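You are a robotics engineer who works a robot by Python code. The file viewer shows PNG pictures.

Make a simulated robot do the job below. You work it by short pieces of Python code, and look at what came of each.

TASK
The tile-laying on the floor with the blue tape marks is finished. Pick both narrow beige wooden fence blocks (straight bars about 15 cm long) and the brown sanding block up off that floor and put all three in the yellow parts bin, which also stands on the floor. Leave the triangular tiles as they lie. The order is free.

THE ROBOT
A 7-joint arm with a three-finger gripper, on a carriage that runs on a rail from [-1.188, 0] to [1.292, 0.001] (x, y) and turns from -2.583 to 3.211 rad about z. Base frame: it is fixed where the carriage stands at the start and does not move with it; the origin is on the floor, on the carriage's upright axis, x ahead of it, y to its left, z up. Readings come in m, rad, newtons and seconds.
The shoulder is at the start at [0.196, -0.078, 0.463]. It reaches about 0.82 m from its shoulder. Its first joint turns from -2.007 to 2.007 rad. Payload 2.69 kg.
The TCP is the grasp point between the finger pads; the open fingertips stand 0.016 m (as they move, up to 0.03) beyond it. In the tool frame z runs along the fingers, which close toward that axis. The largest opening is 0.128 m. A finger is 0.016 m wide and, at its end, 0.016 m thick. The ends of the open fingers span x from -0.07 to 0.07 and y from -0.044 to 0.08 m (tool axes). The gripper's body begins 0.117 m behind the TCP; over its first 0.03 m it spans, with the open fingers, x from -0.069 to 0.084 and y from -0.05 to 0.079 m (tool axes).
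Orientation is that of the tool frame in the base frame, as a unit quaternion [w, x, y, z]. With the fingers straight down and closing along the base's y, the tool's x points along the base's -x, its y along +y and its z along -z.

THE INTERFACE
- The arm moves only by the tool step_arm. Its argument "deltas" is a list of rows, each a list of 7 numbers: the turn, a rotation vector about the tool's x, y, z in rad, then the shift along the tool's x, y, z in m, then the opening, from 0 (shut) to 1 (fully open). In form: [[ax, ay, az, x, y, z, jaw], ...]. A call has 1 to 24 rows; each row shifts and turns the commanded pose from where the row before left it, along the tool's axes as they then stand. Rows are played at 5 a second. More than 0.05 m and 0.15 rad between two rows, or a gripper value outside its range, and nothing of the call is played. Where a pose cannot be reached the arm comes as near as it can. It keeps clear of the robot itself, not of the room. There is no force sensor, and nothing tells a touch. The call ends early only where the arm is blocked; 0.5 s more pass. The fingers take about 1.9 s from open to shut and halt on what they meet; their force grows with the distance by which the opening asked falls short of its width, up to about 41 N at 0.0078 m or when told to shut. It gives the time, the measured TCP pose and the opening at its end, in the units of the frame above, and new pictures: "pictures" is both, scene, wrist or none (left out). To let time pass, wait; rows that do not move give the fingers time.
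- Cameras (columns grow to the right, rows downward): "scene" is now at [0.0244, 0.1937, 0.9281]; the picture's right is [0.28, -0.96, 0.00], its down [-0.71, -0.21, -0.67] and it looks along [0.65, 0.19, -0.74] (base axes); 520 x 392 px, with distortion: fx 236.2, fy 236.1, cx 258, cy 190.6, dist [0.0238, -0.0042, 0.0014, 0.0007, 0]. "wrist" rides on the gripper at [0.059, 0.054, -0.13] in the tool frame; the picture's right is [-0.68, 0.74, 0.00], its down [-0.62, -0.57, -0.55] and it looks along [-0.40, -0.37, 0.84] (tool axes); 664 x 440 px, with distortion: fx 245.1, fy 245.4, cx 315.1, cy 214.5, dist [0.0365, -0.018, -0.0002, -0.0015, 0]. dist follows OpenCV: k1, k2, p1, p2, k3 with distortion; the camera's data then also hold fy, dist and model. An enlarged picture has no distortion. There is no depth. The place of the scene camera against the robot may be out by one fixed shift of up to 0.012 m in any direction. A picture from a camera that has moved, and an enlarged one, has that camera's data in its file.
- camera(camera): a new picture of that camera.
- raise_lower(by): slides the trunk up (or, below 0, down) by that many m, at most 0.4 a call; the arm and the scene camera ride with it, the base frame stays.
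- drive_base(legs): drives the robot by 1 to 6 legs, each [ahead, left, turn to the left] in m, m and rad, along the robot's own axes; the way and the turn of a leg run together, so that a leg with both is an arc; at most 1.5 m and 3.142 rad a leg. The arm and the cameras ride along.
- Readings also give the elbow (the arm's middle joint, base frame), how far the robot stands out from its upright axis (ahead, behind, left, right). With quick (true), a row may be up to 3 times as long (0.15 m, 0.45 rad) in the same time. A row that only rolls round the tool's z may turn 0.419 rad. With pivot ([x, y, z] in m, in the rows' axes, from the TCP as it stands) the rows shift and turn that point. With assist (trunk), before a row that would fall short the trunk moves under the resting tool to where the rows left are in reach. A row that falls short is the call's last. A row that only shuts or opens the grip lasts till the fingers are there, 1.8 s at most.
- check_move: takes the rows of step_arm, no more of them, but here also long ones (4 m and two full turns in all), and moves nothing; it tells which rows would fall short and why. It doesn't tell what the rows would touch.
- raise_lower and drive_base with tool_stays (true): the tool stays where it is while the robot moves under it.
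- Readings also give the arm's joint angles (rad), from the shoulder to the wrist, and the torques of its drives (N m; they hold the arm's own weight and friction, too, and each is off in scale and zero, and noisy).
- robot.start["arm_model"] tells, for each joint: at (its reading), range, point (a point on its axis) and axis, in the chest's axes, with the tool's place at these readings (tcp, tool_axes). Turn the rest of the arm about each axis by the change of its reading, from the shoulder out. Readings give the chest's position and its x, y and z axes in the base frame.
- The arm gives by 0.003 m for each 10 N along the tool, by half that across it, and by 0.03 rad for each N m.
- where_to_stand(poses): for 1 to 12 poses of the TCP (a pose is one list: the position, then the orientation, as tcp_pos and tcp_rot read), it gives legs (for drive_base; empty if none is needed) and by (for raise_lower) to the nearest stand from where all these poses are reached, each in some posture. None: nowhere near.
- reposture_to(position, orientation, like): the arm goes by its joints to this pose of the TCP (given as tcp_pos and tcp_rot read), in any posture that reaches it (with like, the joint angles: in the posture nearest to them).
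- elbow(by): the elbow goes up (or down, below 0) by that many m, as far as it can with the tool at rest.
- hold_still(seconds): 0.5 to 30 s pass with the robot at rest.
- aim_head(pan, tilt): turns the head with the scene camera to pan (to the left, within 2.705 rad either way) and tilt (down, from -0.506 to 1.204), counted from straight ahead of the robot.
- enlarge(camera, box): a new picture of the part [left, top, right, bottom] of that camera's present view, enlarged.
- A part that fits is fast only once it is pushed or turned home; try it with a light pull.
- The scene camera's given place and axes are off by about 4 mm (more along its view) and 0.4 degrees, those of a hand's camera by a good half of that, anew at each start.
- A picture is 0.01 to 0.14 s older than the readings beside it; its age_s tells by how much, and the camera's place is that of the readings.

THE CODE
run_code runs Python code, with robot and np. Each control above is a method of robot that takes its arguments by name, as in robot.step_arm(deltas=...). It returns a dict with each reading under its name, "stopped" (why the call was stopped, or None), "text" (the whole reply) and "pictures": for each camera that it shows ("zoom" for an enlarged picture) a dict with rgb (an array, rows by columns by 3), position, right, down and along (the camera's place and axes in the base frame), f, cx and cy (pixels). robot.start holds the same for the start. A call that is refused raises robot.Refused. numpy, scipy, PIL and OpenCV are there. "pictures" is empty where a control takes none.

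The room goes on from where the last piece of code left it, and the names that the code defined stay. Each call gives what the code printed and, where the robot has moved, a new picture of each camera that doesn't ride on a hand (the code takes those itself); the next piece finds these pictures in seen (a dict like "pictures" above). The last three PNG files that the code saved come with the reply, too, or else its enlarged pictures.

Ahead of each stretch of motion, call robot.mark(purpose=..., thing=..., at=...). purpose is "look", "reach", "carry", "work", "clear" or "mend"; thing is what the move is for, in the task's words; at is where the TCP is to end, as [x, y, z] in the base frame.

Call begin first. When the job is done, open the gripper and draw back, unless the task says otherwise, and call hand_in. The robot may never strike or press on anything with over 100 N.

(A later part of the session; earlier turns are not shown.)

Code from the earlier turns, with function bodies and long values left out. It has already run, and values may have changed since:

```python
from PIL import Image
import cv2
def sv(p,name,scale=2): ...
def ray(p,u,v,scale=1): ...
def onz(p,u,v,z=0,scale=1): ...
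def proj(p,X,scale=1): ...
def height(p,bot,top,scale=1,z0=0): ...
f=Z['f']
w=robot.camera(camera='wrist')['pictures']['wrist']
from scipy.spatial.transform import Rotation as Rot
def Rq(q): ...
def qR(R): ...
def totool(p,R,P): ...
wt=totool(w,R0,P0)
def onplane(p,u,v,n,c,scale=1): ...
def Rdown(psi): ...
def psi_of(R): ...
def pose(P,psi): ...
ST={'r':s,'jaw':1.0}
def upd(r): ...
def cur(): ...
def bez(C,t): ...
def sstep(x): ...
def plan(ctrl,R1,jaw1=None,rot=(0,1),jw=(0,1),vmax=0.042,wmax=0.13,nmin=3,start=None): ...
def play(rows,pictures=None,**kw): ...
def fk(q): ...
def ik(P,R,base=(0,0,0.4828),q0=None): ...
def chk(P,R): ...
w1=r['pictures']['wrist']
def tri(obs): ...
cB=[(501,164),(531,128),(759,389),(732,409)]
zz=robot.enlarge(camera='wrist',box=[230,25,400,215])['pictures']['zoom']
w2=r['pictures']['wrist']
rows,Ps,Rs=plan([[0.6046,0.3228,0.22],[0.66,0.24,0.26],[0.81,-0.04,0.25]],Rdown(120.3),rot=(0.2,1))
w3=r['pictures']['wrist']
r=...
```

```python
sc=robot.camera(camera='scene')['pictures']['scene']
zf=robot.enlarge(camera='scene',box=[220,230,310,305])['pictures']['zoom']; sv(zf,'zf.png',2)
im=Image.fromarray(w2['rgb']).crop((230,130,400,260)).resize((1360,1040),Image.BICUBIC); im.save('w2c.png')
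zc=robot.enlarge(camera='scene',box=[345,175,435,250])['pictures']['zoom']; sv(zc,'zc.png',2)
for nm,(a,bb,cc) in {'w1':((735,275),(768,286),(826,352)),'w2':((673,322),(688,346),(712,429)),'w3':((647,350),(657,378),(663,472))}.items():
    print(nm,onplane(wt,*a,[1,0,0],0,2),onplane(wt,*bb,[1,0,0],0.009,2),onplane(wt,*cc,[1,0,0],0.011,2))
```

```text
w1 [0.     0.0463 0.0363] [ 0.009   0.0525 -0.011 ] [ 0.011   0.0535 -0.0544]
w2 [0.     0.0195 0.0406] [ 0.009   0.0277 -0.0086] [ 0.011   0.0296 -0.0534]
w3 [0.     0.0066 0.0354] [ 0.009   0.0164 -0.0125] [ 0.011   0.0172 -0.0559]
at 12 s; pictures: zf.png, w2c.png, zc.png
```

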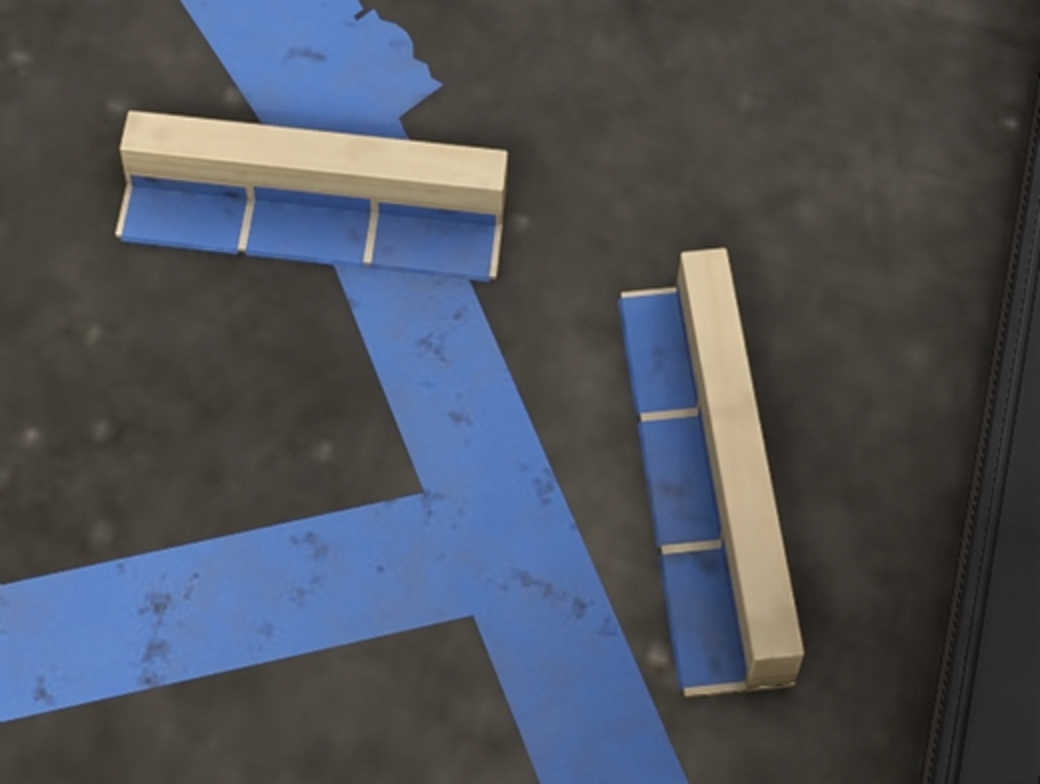

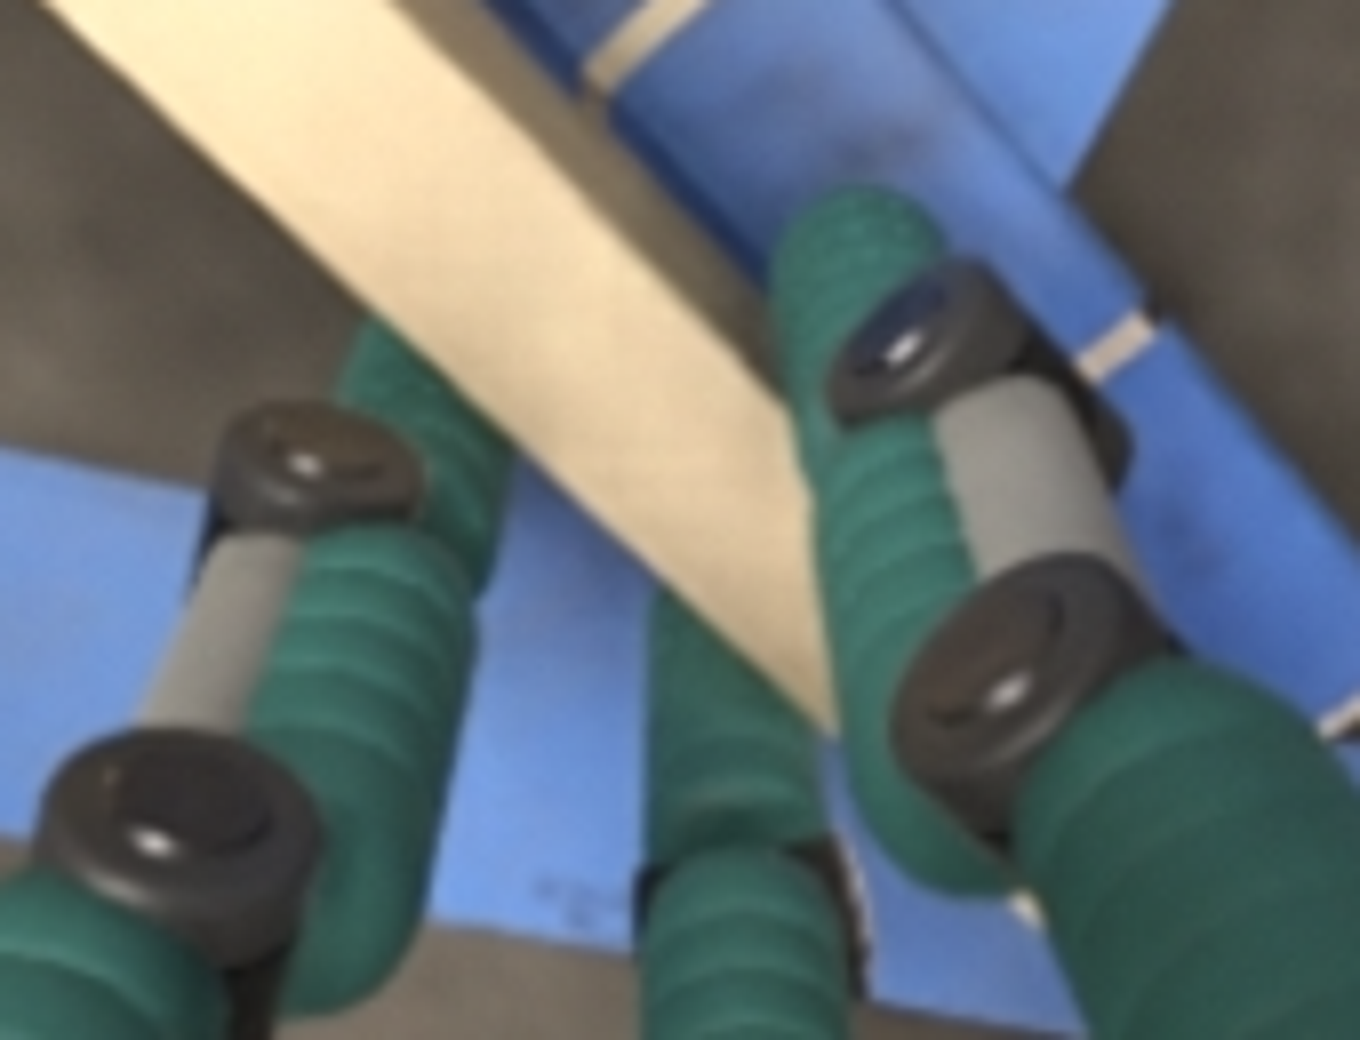

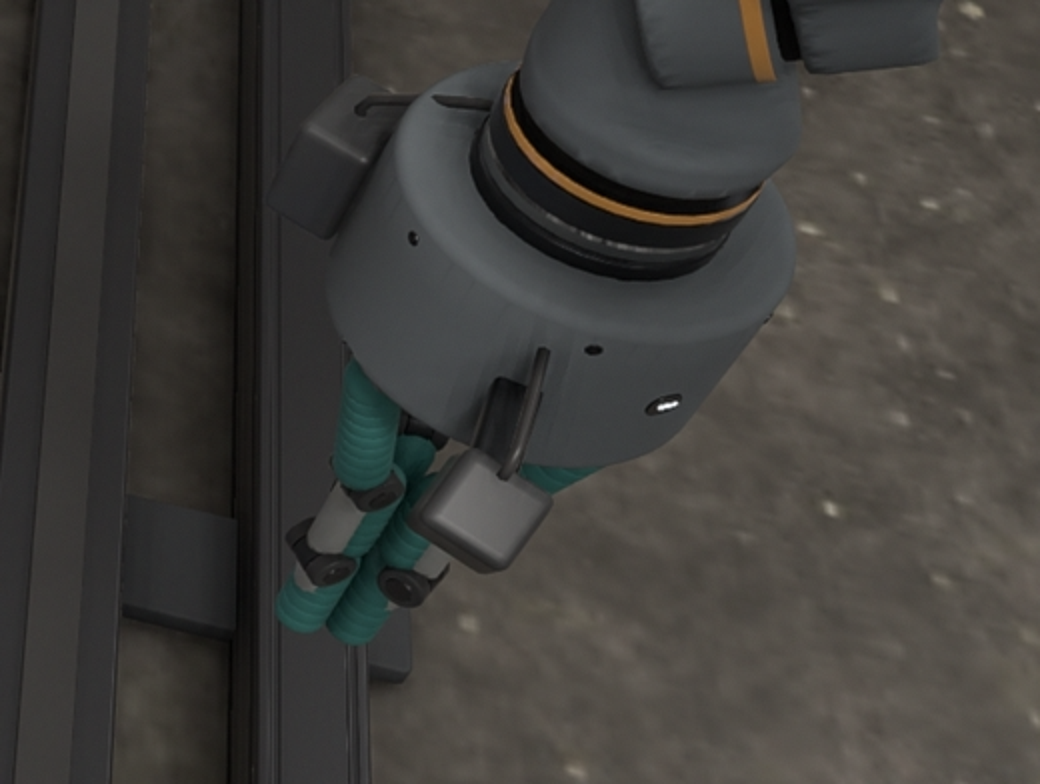

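```python
# geometry from w1 (zoom), w2
print('w2 top corners at h', [ (h,np.array([onz(w2,*uv,h,2) for uv in [(420,211),(462,160)]])) for h in (0.03,)])
print('w2 flange',np.array([onz(w2,*uv,0.004,2) for uv in [(538,91),(818,426)]]))
print('tri w1-w2 (only valid if unmoved)')
for a,bb in [((501,164),(420,211)),((531,128),(462,160)),((576,84),(538,91))]: print(tri([(w1,a,2),(w2,bb,2)]))
print('static: fence A, tape')
for a,bb in [((1052,301),(1204,403)),((1068,324),(1219,432)),((989,251),(1104,324)),((1150,395),(1279,495)),((368,262),(262,330)),((364,350),(267,437)),((1116,558),(1204,668)),((1012,284),(1135,365))]: print(tri([(w1,a,2),(w2,bb,2)]))
print('fallen bar',np.array([onz(zf,*uv,0.031,2) for uv in [(681,252),(724,248),(803,654),(755,659)]]))
print('A',np.array([onz(zf,*uv,0.031,2) for uv in [(128,111),(508,150),(504,190),(121,149)]]))
print(Ps, [round(psi_of(R),1) for R in Rs])
im=Image.fromarray(w2['rgb']).crop((195,30,435,260)).resize((1200,1150),Image.BICUBIC); im.save('w2c.png')
```

```text
w2 top corners at h [(0.03, array([[0.5271, 0.3133, 0.03  ],
       [0.5258, 0.3308, 0.03  ]]))]
w2 flange [[0.524  0.3524 0.004 ]
 [0.6714 0.3665 0.004 ]]
tri w1-w2 (only valid if unmoved)
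(array([0.5271, 0.3126, 0.0284]), [0.0001, 0.0001])
(array([0.5257, 0.3307, 0.0296]), [0.0, 0.0])
(array([ 0.5234,  0.3516, -0.0028]), [0.0001, 0.0001])
static: fence A, tape
(array([0.722 , 0.4731, 0.0263]), [0.0004, 0.0004])
(array([0.7384, 0.4762, 0.0265]), [0.0005, 0.0005])
(array([ 0.7019,  0.4704, -0.0073]), [0.0005, 0.0005])
(array([ 0.8466,  0.5226, -0.008 ]), [0.0002, 0.0002])
(array([ 0.5155,  0.2206, -0.0042]), [0.0003, 0.0003])
(array([ 0.5431,  0.1802, -0.0024]), [0.0001, 0.0001])
(array([ 0.988 ,  0.4798, -0.0068]), [0.0006, 0.0006])
(array([ 0.7225,  0.4733, -0.002 ]), [0.0, 0.0])
fallen bar [[0.7473 0.2407 0.031 ]
 [0.7538 0.2249 0.031 ]
 [0.61   0.1647 0.031 ]
 [0.6034 0.1805 0.031 ]]
A [[0.7432 0.4717 0.031 ]
 [0.7709 0.318  0.031 ]
 [0.7531 0.3146 0.031 ]
 [0.7261 0.468  0.031 ]]
[[ 0.6046  0.3228  0.0394]
 [ 0.6046  0.3228  0.0439]
 [ 0.6048  0.3225  0.0573]
 [ 0.6057  0.3212  0.0795]
 [ 0.6083  0.317   0.1104]
 [ 0.615   0.3065  0.1474]
 [ 0.6265  0.2878  0.1809]
 [ 0.6422  0.2614  0.2066]
 [ 0.6605  0.2302  0.2242]
 [ 0.6797  0.1968  0.2356]
 [ 0.6991  0.1625  0.243 ]
 [ 0.7186  0.1276  0.2475]
 [ 0.7381  0.0925  0.25  ]
 [ 0.7574  0.0573  0.2512]
 [ 0.7761  0.0229  0.2514]
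 [ 0.791  -0.0046  0.251 ]
 [ 0.8016 -0.0243  0.2505]
 [ 0.8079 -0.0361  0.2501]
 [ 0.81   -0.04    0.25  ]] [np.float64(95.5), np.float64(95.5), np.float64(95.5), np.float64(95.5), np.float64(95.6), np.float64(96.2), np.float64(97.7), np.float64(99.7), np.float64(101.9), np.float64(104.0), np.float64(106.2), np.float64(108.3), np.float64(110.5), np.float64(112.6), np.float64(114.8), np.float64(116.9), np.float64(118.8), np.float64(119.9), np.float64(120.3)]
at 12 s; pictures: w2c.png
```

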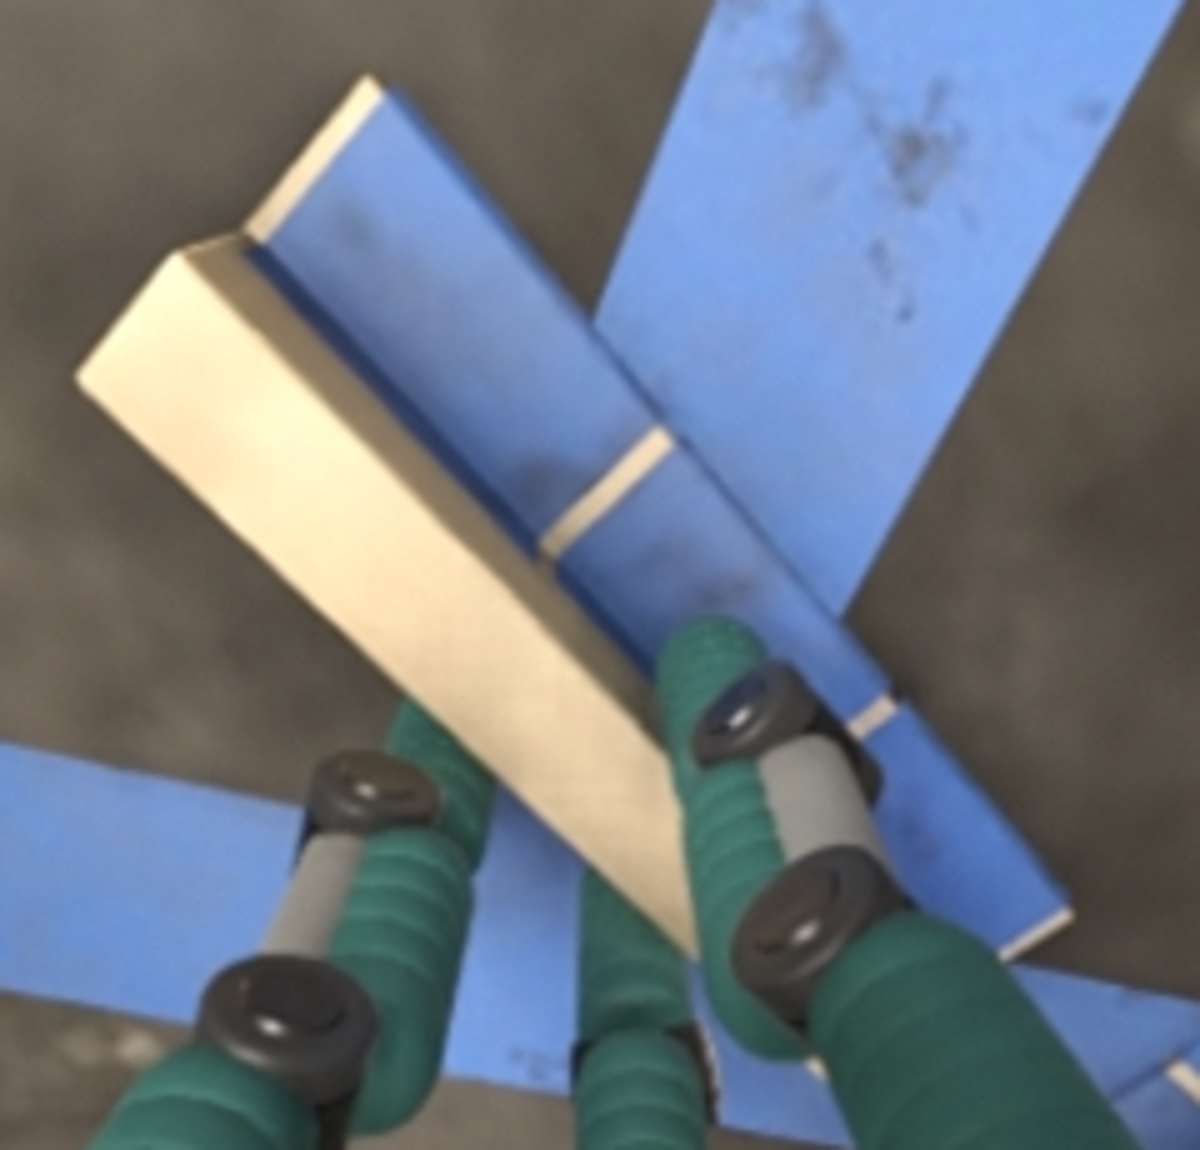

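```python
robot.mark(purpose='mend',thing='fence block that slipped out',at=[0.675,0.203,0.034])
rows,Ps,Rs=plan([[0.69,0.18,0.24],[0.675,0.203,0.10]],Rdown(112.8),0.58,jw=(0,0.7))
print(len(rows),robot.check_move(deltas=rows)['text'])
r=play(rows,pictures='wrist')
w5=r['pictures']['wrist']; sv(w5,'w5.png',2)
```

```text
11 every row is in reach
stopped: None | t 14.5 tcp [0.6742, 0.2029, 0.099] psi 113.2 z-axis [ 0.002   0.0004 -1.    ] w 0.0742
 q [0.239, -1.089, 0.974, 2.063, -0.054, 0.119, 0.447] tau [0.54, 0.52, -9.82, -2.22, 0.21, 0.04, -0.06] base [0.2522, 0.0048, 0.005] chest [0.2525, 0.0014, 0.4757] elbow [0.6339, 0.1586, 0.6083]
at 15 s; pictures: scene, w5.png
```

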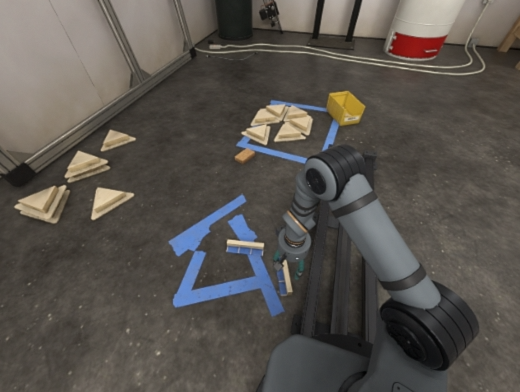

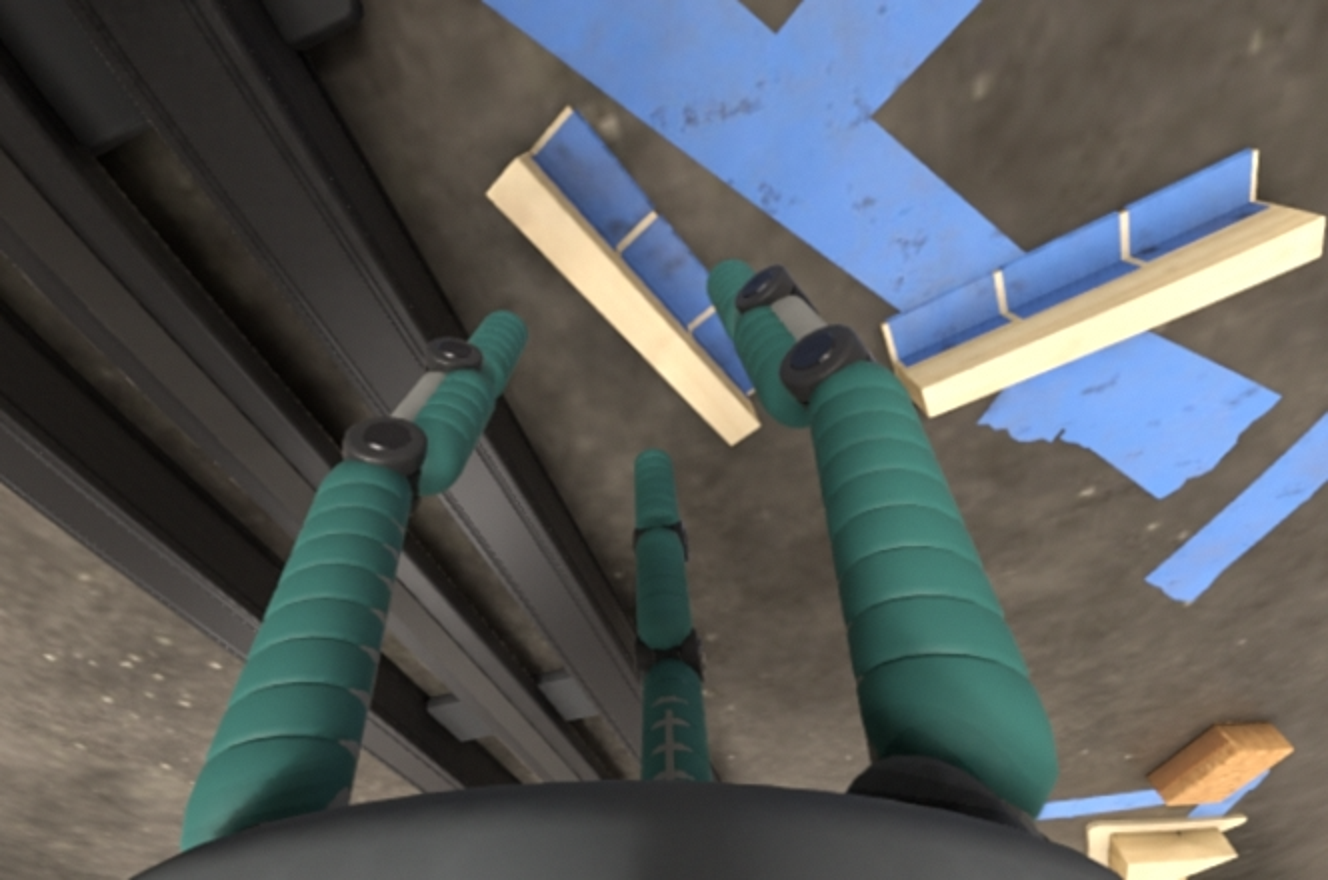

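```python
cB=[(486,194),(520,155),(761,424),(732,446)]
for h in (0.026,0.03):
    c=np.array([onz(w5,*uv,h,2) for uv in cB]); print(h,c,c.mean(0),np.linalg.norm(c[3]-c[0]),np.linalg.norm(c[1]-c[0]))
    d=(c[2]+c[3]-c[0]-c[1]); print(np.degrees(np.arctan2(d[1],d[0])))
print('floor/tape pts from w1,w2,w5')
print(tri([(w1,(1150,395),2),(w2,(1279,495),2),(w5,(1281,398),2)]))
print(tri([(w1,(1116,558),2),(w2,(1204,668),2),(w5,(1145,579),2)]))
print(tri([(w1,(989,251),2),(w2,(1104,324),2),(w5,(1257,150),2)]))
print(tri([(w1,(1068,324),2),(w2,(1219,432),2),(w5,(1322,254),2)]))
print(tri([(w1,(801,506),2),(w5,(930,418),2)]))
print(tri([(w1,(783,491),2),(w5,(920,386),2)]))
print(tri([(w1,(747,444),2),(w5,(882,326),2)]))
print(tri([(w1,(577,308),2),(w5,(777,34),2)]))
```

```text
0.026 [[0.6082 0.1679 0.026 ]
 [0.601  0.1857 0.026 ]
 [0.7438 0.2452 0.026 ]
 [0.7521 0.2288 0.026 ]] [0.6763 0.2069 0.026 ] 0.15621607452497122 0.019128543553455588
22.760244342255067
0.03 [[0.608  0.1691 0.03  ]
 [0.6009 0.1865 0.03  ]
 [0.741  0.2448 0.03  ]
 [0.7491 0.2287 0.03  ]] [0.6747 0.2073 0.03  ] 0.15313640819623836 0.01875144067413665
22.760244342255064
floor/tape pts from w1,w2,w5
(array([ 0.8472,  0.5229, -0.0082]), [0.0003, 0.0003, 0.0004])
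(array([ 0.9905,  0.4804, -0.0082]), [0.0007, 0.0006, 0.0004])
(array([ 0.7008,  0.4697, -0.0055]), [0.0005, 0.0007, 0.0004])
(array([0.7392, 0.4766, 0.0259]), [0.0005, 0.0005, 0.0001])
(array([0.7694, 0.3237, 0.0234]), [0.0003, 0.0003])
(array([0.7509, 0.3205, 0.0228]), [0.0008, 0.0008])
(array([ 0.7284,  0.3156, -0.0044]), [0.0002, 0.0002])
(array([ 0.5977,  0.2871, -0.0088]), [0.0005, 0.0005])
at 15 s; pictures: none, as the robot has not moved
```

```python
def ydir(psi): return np.array([np.cos(np.radians(psi)),np.sin(np.radians(psi)),0])
G=np.array([0.6755,0.2071,0.0355])-0.0057*ydir(112.8); print(G)
robot.mark(purpose='mend',thing='fence block that slipped out',at=list(map(float,G)))
rows,Ps,Rs=plan([G+[0,0,0.04],G],Rdown(112.8),0.5,vmax=0.022)
rows.append([0,0,0,0,0,0,0.2])
r=play(rows,pictures='wrist')
w6=r['pictures']['wrist']
P,R=cur()
rows,Ps,Rs=plan([P+[0,0,0.02]],R)
r=play(rows,pictures='wrist'); w7=r['pictures']['wrist']
r=upd(robot.hold_still(seconds=1.5))
w8=robot.camera(camera='wrist')['pictures']['wrist']
def strip(ps,box,name,k=3):
    ims=[Image.fromarray(p['rgb']).crop(box).resize(((box[2]-box[0])*k,(box[3]-box[1])*k),Image.BICUBIC) for p in ps]
    W=Image.new('RGB',(sum(i.width for i in ims),ims[0].height))
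    x=0
    for i in ims: W.paste(i,(x,0)); x+=i.width
    W.save(name)
strip([w6,w7,w8],(195,30,435,280),'cmp.png',2)
```

```text
[0.6777 0.2018 0.0355]
stopped: None | t 16.6 tcp [0.6765, 0.2013, 0.0356] psi 112.6 z-axis [-0.0035 -0.0027 -1.    ] w 0.0292
 q [0.241, -1.079, 1.189, 1.939, 0.047, 0.021, 0.389] tau [-0.28, 0.88, -9.93, -1.61, 0.08, 0.04, -0.03] base [0.2522, 0.0047, 0.005] chest [0.2525, 0.0014, 0.4756] elbow [0.6506, 0.176, 0.5509]
stopped: None | t 17.6 tcp [0.6756, 0.2028, 0.0571] psi 112.6 z-axis [-0.0035 -0.0027 -1.    ] w 0.0292
 q [0.232, -1.068, 1.115, 1.99, 0.017, 0.045, 0.407] tau [-0.52, 0.98, -9.72, -2.16, 0.01, 0.15, -0.02] base [0.2522, 0.0047, 0.005] chest [0.2525, 0.0014, 0.4756] elbow [0.6472, 0.1708, 0.5666]
stopped: None | t 19.1 tcp [0.6756, 0.2029, 0.0567] psi 112.6 z-axis [-0.0035 -0.0027 -1.    ] w 0.0292
 q [0.23, -1.068, 1.115, 1.99, 0.017, 0.045, 0.407] tau [-0.5, 1.11, -9.75, -2.07, 0.13, 0.09, -0.06] base [0.2522, 0.0047, 0.005] chest [0.2525, 0.0014, 0.4756] elbow [0.6472, 0.1708, 0.5666]
at 19 s; pictures: scene, cmp.png
```

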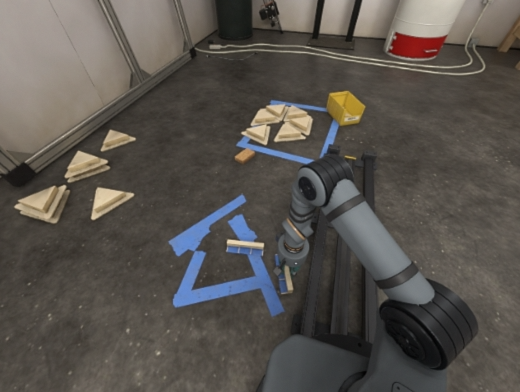

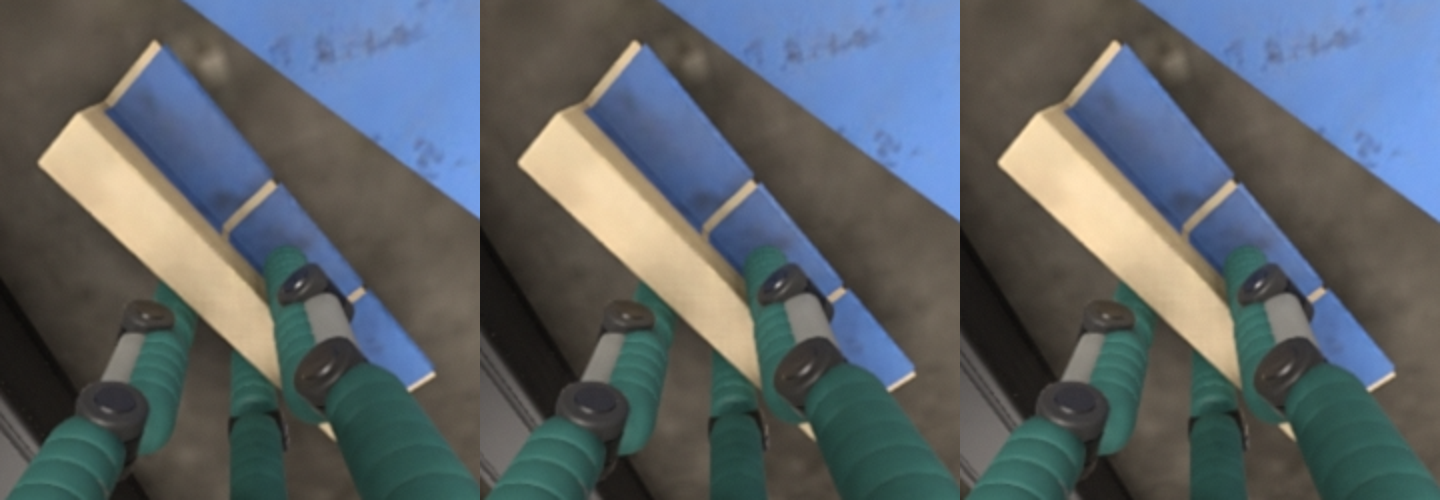

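```python
def corners(p,pts):
    g=cv2.cvtColor(p['rgb'],cv2.COLOR_RGB2GRAY).astype(np.float32)
    c=np.array(pts,np.float32).reshape(-1,1,2).copy()
    return cv2.cornerSubPix(g,c,(4,4),(-1,-1),(3,40,0.01))[:,0]
cp=[(214,111),(273,50),(412,217)]
for p in (w6,w7,w8): print(corners(p,cp).ravel())
robot.mark(purpose='carry',thing='near fence block to the yellow parts bin',at=[1.97,0.07,0.045])
P,R=cur()
rows,Ps,Rs=plan([P+[0,0,0.13],[0.72,0.12,0.22],[0.81,-0.04,0.22]],Rdown(120.3),rot=(0.2,1),vmax=0.03)
print(len(rows))
r=play(rows,pictures='wrist'); w9=r['pictures']['wrist']
print(corners(w9,cp).ravel())
strip([w8,w9],(195,30,435,280),'cmp.png',2)
```

```text
[213.219  111.1887 271.8294  49.3894 412.6153 216.5654]
[213.1484 111.1791 272.0064  49.4184 412.6235 216.5973]
[213.1609 111.0917 271.9828  49.4202 412.545  216.6693]
17
stopped: None | t 22.8 tcp [0.809, -0.0394, 0.2199] psi 120.1 z-axis [ 0.0004  0.0063 -1.    ] w 0.0292
 q [0.559, -0.663, 0.681, 1.881, -0.166, 0.67, -0.592] tau [-0.34, 0.85, -9.49, -6.24, 0.04, 0.12, -0.07] base [0.2522, 0.0047, 0.005] chest [0.2525, 0.0013, 0.4756] elbow [0.6541, -0.0576, 0.6743]
[213.3932 110.884  271.7436  49.3092 412.6661 217.0926]
at 23 s; pictures: scene, cmp.png
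```

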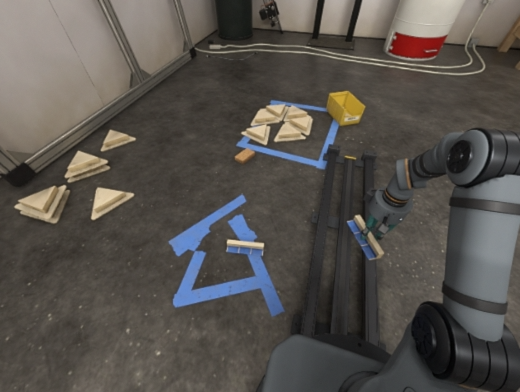

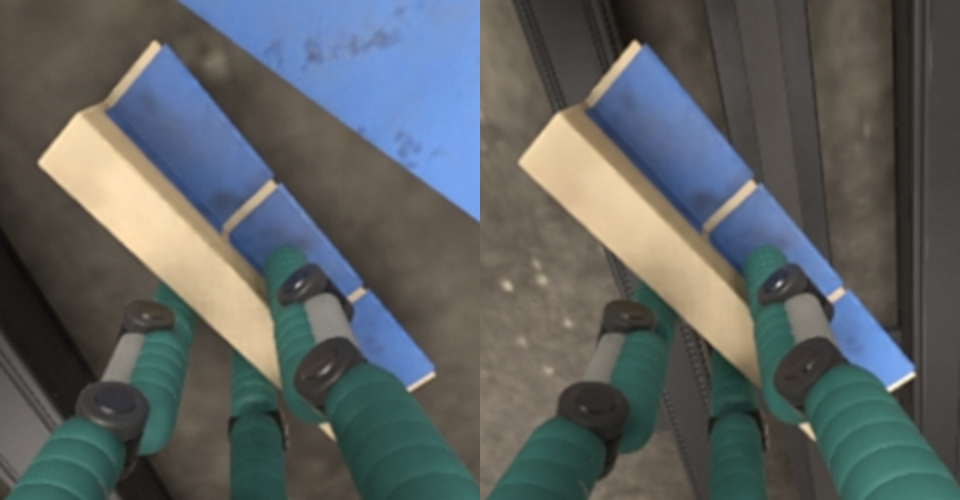

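```python
r=upd(robot.drive_base(legs=[[1.033,0,0]]))
sc2=r['pictures']['scene']
w4=robot.camera(camera='wrist')['pictures']['wrist']; sv(w4,'w4.png',2)
print(corners(w4,cp).ravel())
c=proj(sc2,[1.97,0.06,0.06])[0]; print(c)
zb=robot.enlarge(camera='scene',box=[int(c[0]-55),int(c[1]-42),int(c[0]+55),int(c[1]+42)])['pictures']['zoom']; sv(zb,'zb.png',2)
```

```text
stopped: None | t 27.9 tcp [1.8451, -0.0522, 0.2193] psi 118.8 z-axis [ 0.0014  0.0024 -1.    ] w 0.0292
 q [0.557, -0.663, 0.681, 1.881, -0.168, 0.67, -0.59] tau [-0.16, 0.78, -9.94, -5.96, 0.07, 0.21, -0.03] base [1.2876, 0.0036, -0.021] chest [1.2898, 0.0002, 0.475] elbow [1.6878, -0.0671, 0.6742]
[213.3136 110.9025 271.9752  49.4463 414.4612 216.9137]
[327.4525 222.6161]
at 28 s; pictures: scene, w4.png, zb.png
```

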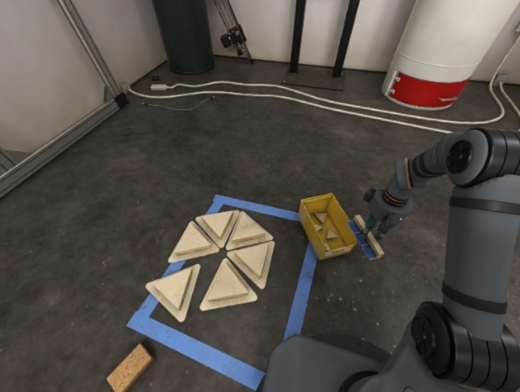

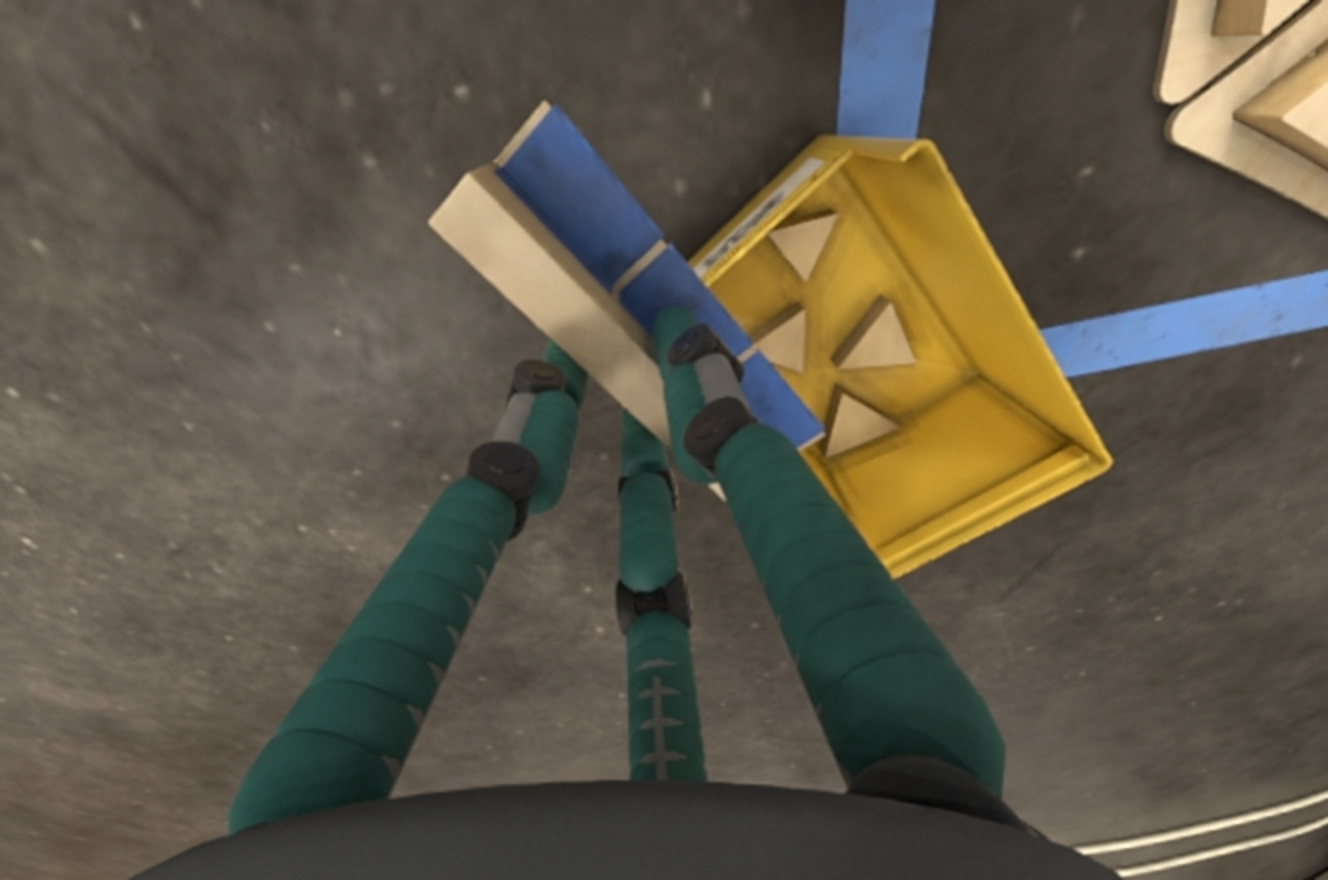

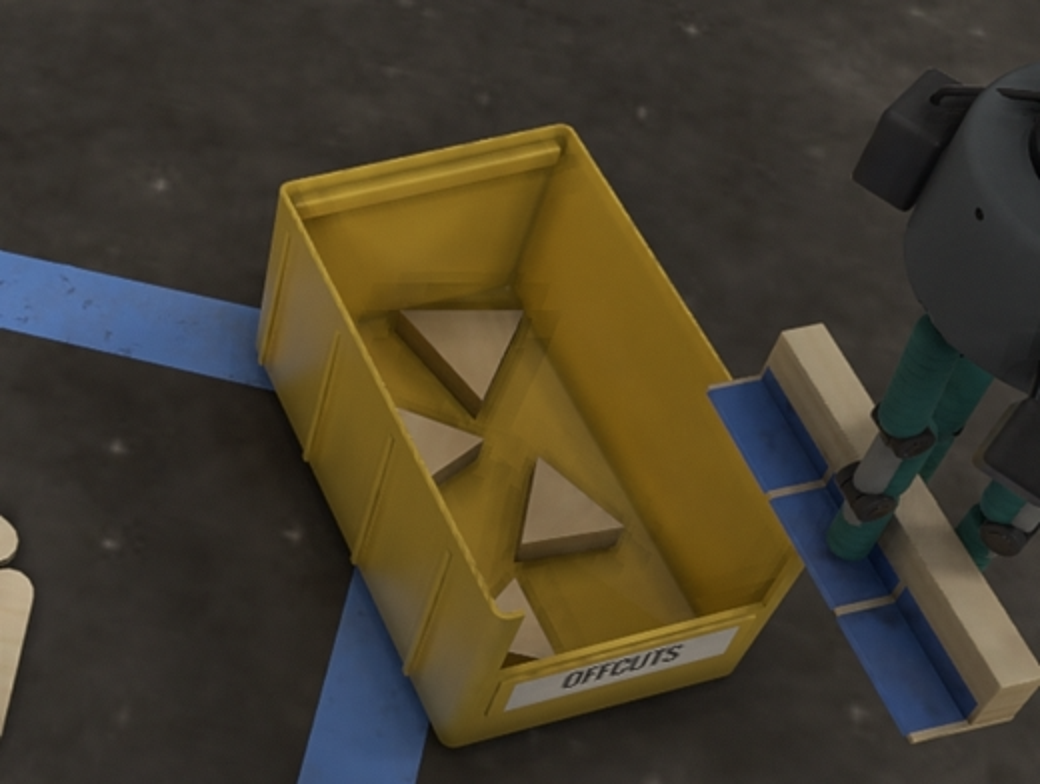

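```python
def wc(p,dz=0.007):
    q=dict(p); q['position']=np.array(p['position'])+np.array([0,0,dz]); return q
wz=robot.enlarge(camera='wrist',box=[325,60,565,300])['pictures']['zoom']; sv(wz,'wz.png',2)
print('rim scene',np.array([onz(zb,*uv,0.125,2) for uv in [(497,617),(281,185),(568,123)]]))
print('bottom scene',np.array([onz(zb,*uv,0.0,2) for uv in [(447,748),(730,675),(257,362)]]))
print('rim wrist',np.array([onz(wc(w4),*uv,0.125,2) for uv in [(930,139),(1113,463),(897,579)]]))
print('inner floor wrist',np.array([onz(wc(w4),*uv,0.003,2) for uv in [(977,375),(843,167)]]))
print('inner floor scene',np.array([onz(zb,*uv,0.003,2) for uv in [(510,288),(693,612)]]))
print(height(zb,(516,560),(520,545),2,0.003),height(zb,(617,543),(625,528),2,0.003),height(zb,(475,416),(482,401),2,0.003))
offs_s={'backR':[(399,310),(524,310),(482,401)],'midR':[(538,457),(625,528),(520,545)]}
offs_w={'frontL':[(769,234),(837,213),(807,280)],'midL':[(889,303),(916,363),(838,369)],'backR':[(843,392),(899,427),(826,458)],'midR':[(804,309),(803,372)]}
for k,v in offs_s.items(): print('s',k,np.array([onz(zb,*uv,0.021,2) for uv in v]))
for k,v in offs_w.items(): print('w',k,np.array([onz(wc(w4),*uv,0.021,2) for uv in v]))
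for a,bb in [((930,139),(497,617)),((1113,463),(281,185)),((897,579),(568,123)),((899,427),(399,310)),((843,392),(482,401)),((826,458),(524,310)),((803,372),(538,457))]:
    print(tri([(wc(w4),a,2),(zb,bb,2)]))
# held bar seen by the scene camera: its offset
P,R=cur()
print('bar top scene',np.array([R.inv().apply(onz(zb,*uv,P[2]-0.003,2)-P) for uv in [(782,330),(822,323),(1001,690)]]))
print('bar top wrist',np.array([R.inv().apply(onz(wc(w4),*uv,P[2]-0.003,2)-P) for uv in [(428,222),(469,172)]]))
print('flange wrist',np.array([R.inv().apply(onz(wc(w4),*uv,P[2]-0.032,2)-P) for uv in [(545,100),(824,433)]]))
print('flange scene',np.array([R.inv().apply(onz(zb,*uv,P[2]-0.032,2)-P) for uv in [(708,388),(910,738)]]))
```

```text
rim scene [[1.8101 0.0734 0.125 ]
 [2.0125 0.1906 0.125 ]
 [2.0883 0.0632 0.125 ]]
bottom scene [[ 1.8159  0.0703  0.    ]
 [ 1.8861 -0.0502  0.    ]
 [ 2.0015  0.1844  0.    ]]
rim wrist [[1.8091 0.0799 0.125 ]
 [2.0076 0.1985 0.125 ]
 [2.0834 0.0806 0.125 ]]
inner floor wrist [[2.0104 0.1918 0.003 ]
 [1.8332 0.0887 0.003 ]]
inner floor scene [[ 2.0812  0.0648  0.003 ]
 [ 1.9126 -0.0324  0.003 ]]
(array([1.9186, 0.0489, 0.003 ]), array([1.9188, 0.0497, 0.0158])) (array([1.9407, 0.0034, 0.003 ]), array([1.9406, 0.0031, 0.0168])) (array([1.9957, 0.075 , 0.003 ]), array([1.9955, 0.0742, 0.0165]))
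s backR [[2.037  0.1203 0.021 ]
 [2.0539 0.0593 0.021 ]
 [1.9921 0.0748 0.021 ]]
s midR [[1.9666 0.046  0.021 ]
 [1.9376 0.004  0.021 ]
 [1.9153 0.0506 0.021 ]]
w frontL [[1.8573 0.0359 0.021 ]
 [1.8552 0.0787 0.021 ]
 [1.8934 0.0586 0.021 ]]
w midL [[1.9237 0.1133 0.021 ]
 [1.9764 0.1348 0.021 ]
 [1.9674 0.0784 0.021 ]]
w backR [[1.9887 0.0819 0.021 ]
 [2.033  0.1257 0.021 ]
 [2.0509 0.0674 0.021 ]]
w midR [[1.9136 0.0557 0.021 ]
 [1.9635 0.0526 0.021 ]]
(array([1.8067, 0.0752, 0.1327]), [0.0013, 0.0013])
(array([2.0019, 0.1909, 0.1337]), [0.0023, 0.0023])
(array([2.0603, 0.0692, 0.1475]), [0.0048, 0.0048])
(array([2.0269, 0.1212, 0.0312]), [0.0015, 0.0015])
(array([1.9796, 0.0768, 0.0364]), [0.0008, 0.0008])
(array([2.0377, 0.0622, 0.0388]), [0.0013, 0.0013])
(array([1.9547, 0.0486, 0.0368]), [0.0004, 0.0004])
bar top scene [[-0.078   0.0052  0.0032]
 [-0.0775 -0.0118  0.0032]
 [ 0.0795  0.0081  0.0028]]
bar top wrist [[ 0.0766 -0.0059  0.0028]
 [ 0.0764  0.0117  0.0028]]
flange wrist [[ 0.0764  0.0343  0.0319]
 [-0.0787  0.0342  0.0322]]
flange scene [[-0.0761  0.0292  0.0322]
 [ 0.0778  0.0309  0.0319]]
at 28 s; pictures: wz.png
```

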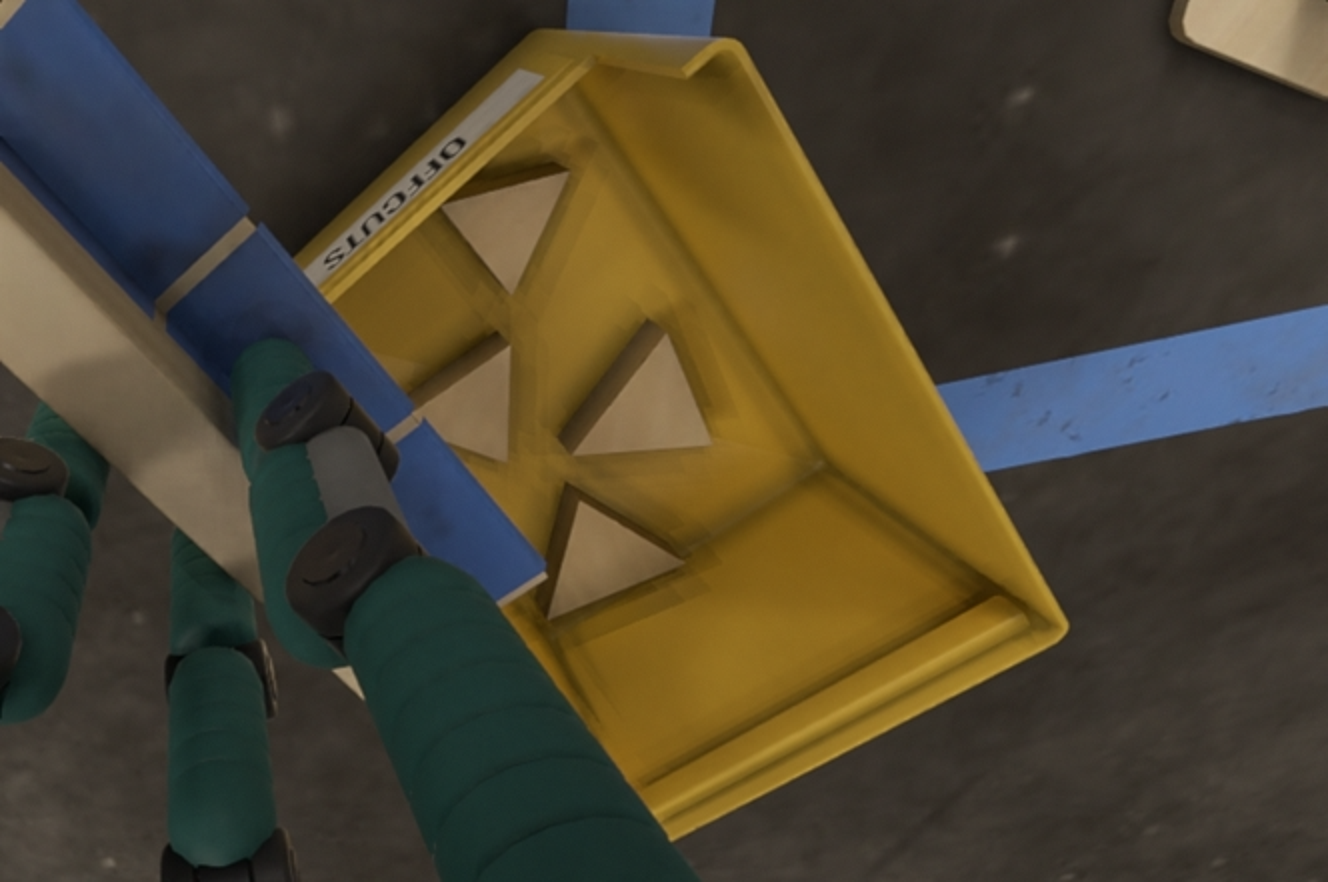

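```python
BC=np.array([1.9465,0.0743,0]); ea=ydir(30.4); el=ydir(120.4)
def binp(a,l,z): return BC+a*ea+l*el+np.array([0,0,z])
def tobin(X): X=np.atleast_2d(X)-BC; return np.stack([X@ea,X@el,X[:,2]],1)
def plan2(wps,radii,R1,jaw1=None,rot=(0,1),jw=(0,1),vmax=0.035,acc=0.012,dec=0.008,wmax=0.13):
    """straight legs with rounded corners; rot and jw are shares of the way"""
    P0,Ra=cur(); j0=ST['jaw']; jaw1=j0 if jaw1 is None else jaw1
    W=[P0]+[np.array(c,float) for c in wps]; pts=[W[0]]
    for i in range(1,len(W)-1):
        u=W[i-1]-W[i]; v=W[i+1]-W[i]; ri=radii[i-1]; ri=(ri,ri) if np.isscalar(ri) else ri
        A=W[i]+u/np.linalg.norm(u)*ri[0]; B=W[i]+v/np.linalg.norm(v)*ri[1]
        pts+=list(np.linspace(pts[-1],A,40)[1:])+[bez([A,W[i],B],t) for t in np.linspace(0,1,40)[1:]]
    pts+=list(np.linspace(pts[-1],W[-1],60)[1:]); pts=np.array(pts)
    L=np.r_[0,np.cumsum(np.linalg.norm(np.diff(pts,axis=0),axis=1))]
    ss=np.linspace(0,L[-1],2001); sm=(ss[1:]+ss[:-1])/2
    rv=(Ra.inv()*R1).as_rotvec(); ang=np.linalg.norm(rv)
    def prof(x,a=0.2):
        x=np.clip(x,0,1); v=1/(1-a)
        return np.where(x<a,v*x*x/(2*a),np.where(x>1-a,1-v*(1-x)**2/(2*a),v*(x-a/2)))
    frs=prof((ss/L[-1]-rot[0])/(rot[1]-rot[0]))
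    v=np.minimum.reduce([np.full_like(sm,vmax),np.sqrt(2*acc*sm),np.sqrt(2*dec*(L[-1]-sm)),wmax/np.maximum(np.diff(frs)*ang/np.diff(ss),1e-9)])
    T=np.r_[0,np.cumsum(np.diff(ss)/v)]; n=int(np.ceil(T[-1]))
    sk=np.interp(np.linspace(0,T[-1],n+1),T,ss)
    Ps=np.stack([np.interp(sk,L,pts[:,i]) for i in range(3)],1)
    Rs=[Ra*Rot.from_rotvec(rv*k) for k in np.interp(sk,ss,frs)]
    js=j0+(jaw1-j0)*np.clip((sk/L[-1]-jw[0])/(jw[1]-jw[0]),0,1)
    rows=[[float(x) for x in np.r_[(Rs[i].inv()*Rs[i+1]).as_rotvec(),Rs[i].inv().apply(Ps[i+1]-Ps[i]),js[i+1]]] for i in range(n)]
    return rows,Ps,Rs
T1=binp(-0.012,0.019,0.054); print(T1)
robot.mark(purpose='carry',thing='near fence block to the yellow parts bin',at=list(map(float,T1)))
rows,Ps,Rs=plan2([[T1[0],T1[1],0.22],T1],[(0.07,0.045)],Rdown(120.4),rot=(0,0.45),vmax=0.03,dec=0.005)
print(len(rows),tobin(Ps)); ck=robot.check_move(deltas=rows)['text']; print(ck)
if ck.startswith('every'):
    r=play(rows,pictures='wrist'); w10=r['pictures']['wrist']; sv(w10,'w10.png',2)
    print(corners(w10,cp).ravel(), tobin(r['tcp_pos']))
```

```text
[1.9265 0.0846 0.054 ]
15 [[-0.1515 -0.0578  0.2193]
 [-0.1462 -0.0549  0.2193]
 [-0.1315 -0.0468  0.2194]
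 [-0.108  -0.0339  0.2195]
 [-0.083  -0.0201  0.2196]
 [-0.0581 -0.0064  0.219 ]
 [-0.0338  0.007   0.2125]
 [-0.0155  0.0171  0.194 ]
 [-0.012   0.019   0.166 ]
 [-0.012   0.019   0.1376]
 [-0.012   0.019   0.1124]
 [-0.012   0.019   0.0916]
 [-0.012   0.019   0.0754]
 [-0.012   0.019   0.0638]
 [-0.012   0.019   0.0566]
 [-0.012   0.019   0.054 ]]
every row is in reach
stopped: None | t 31.2 tcp [1.9254, 0.0853, 0.0585] psi 120.3 z-axis [ 0.0009  0.0044 -1.    ] w 0.0292
 q [0.201, -0.489, 1.328, 1.26, -0.154, 0.639, -0.429] tau [-0.04, 0.66, -10.24, -5.83, 0.31, -0.61, -0.06] base [1.2899, 0.0004, -0.017] chest [1.2887, -0.0004, 0.4813] elbow [1.7791, 0.0419, 0.5172]
[212.9932 111.4573 276.1218  51.559  411.6986 213.8538] [[-0.0126  0.0202  0.0585]]
at 31 s; pictures: scene, w10.png
```

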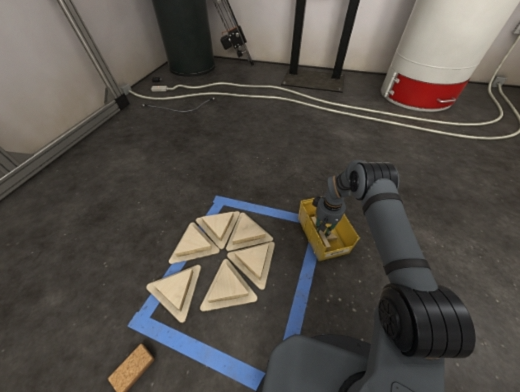

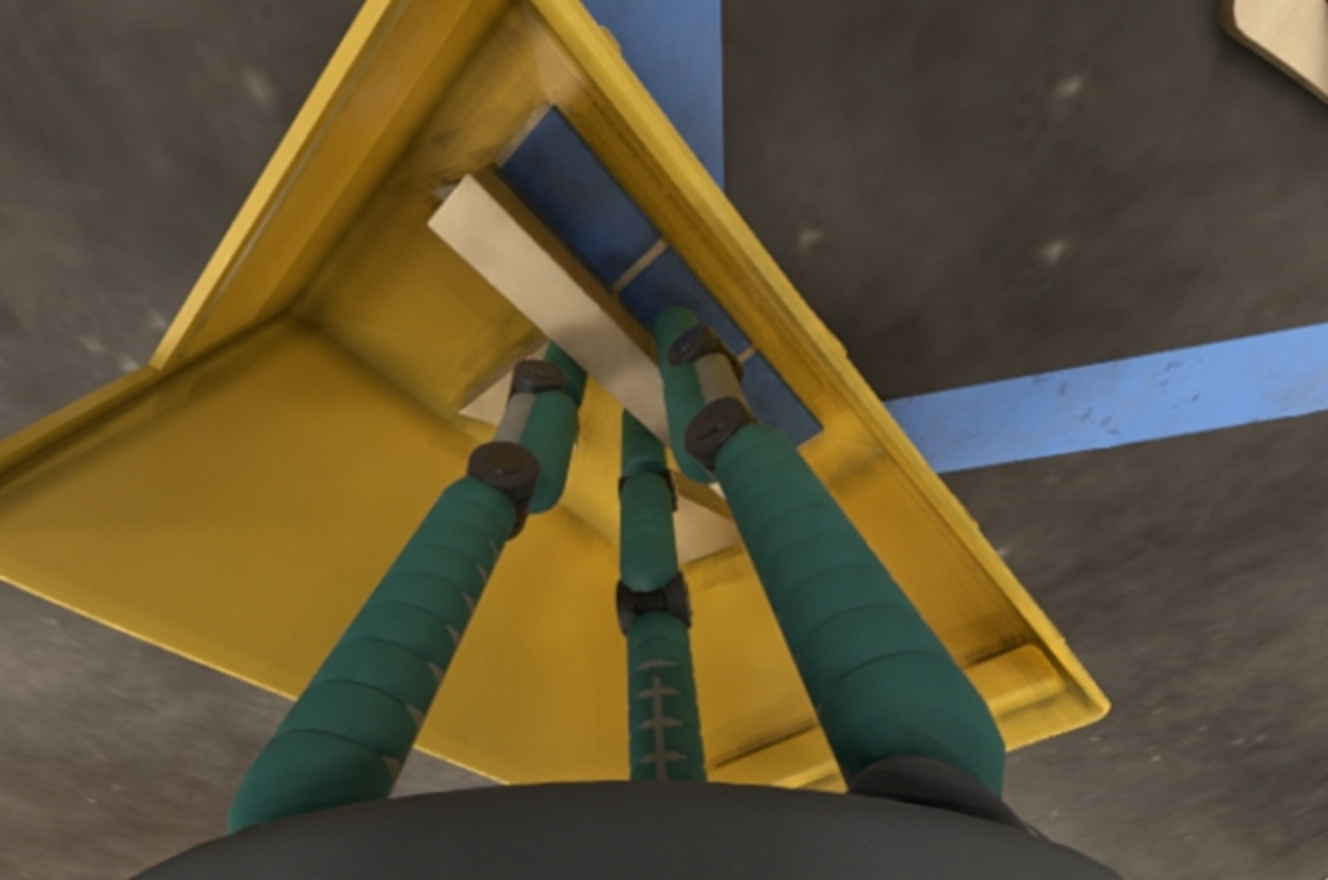

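```python
P,R=cur()
robot.mark(purpose='clear',thing='near fence block',at=[float(P[0]),float(P[1]),0.2])
rel=[[0,0,0,0,0,-0.002,0.32],[0,0,0,0,0,-0.001,0.32]]
ST['jaw']=0.32
rows,Ps,Rs=plan2([P+[0,0,0.14]],[],R,vmax=0.04,acc=0.008,dec=0.015)
r=play(rel+rows,pictures='both'); w11=r['pictures']['wrist']; sv(w11,'w11.png',2)
zb2=robot.enlarge(camera='scene',box=[272,180,382,264])['pictures']['zoom']; sv(zb2,'zb2.png',2)
zs2=robot.enlarge(camera='scene',box=[85,325,175,392])['pictures']['zoom']; sv(zs2,'zs2.png',2)
```

```text
stopped: None | t 34.1 tcp [1.9261, 0.0845, 0.1977] psi 120.4 z-axis [ 0.0019  0.0005 -1.    ] w 0.0407
 q [0.215, -0.508, 0.951, 1.422, -0.234, 0.892, -0.489] tau [-0.18, 0.72, -11.5, -7.21, 0.21, 0.14, -0.14] base [1.29, 0.0004, -0.017] chest [1.2892, -0.0003, 0.481] elbow [1.7454, 0.0331, 0.6181]
at 34 s; pictures: scene, w11.png, zb2.png, zs2.png
```

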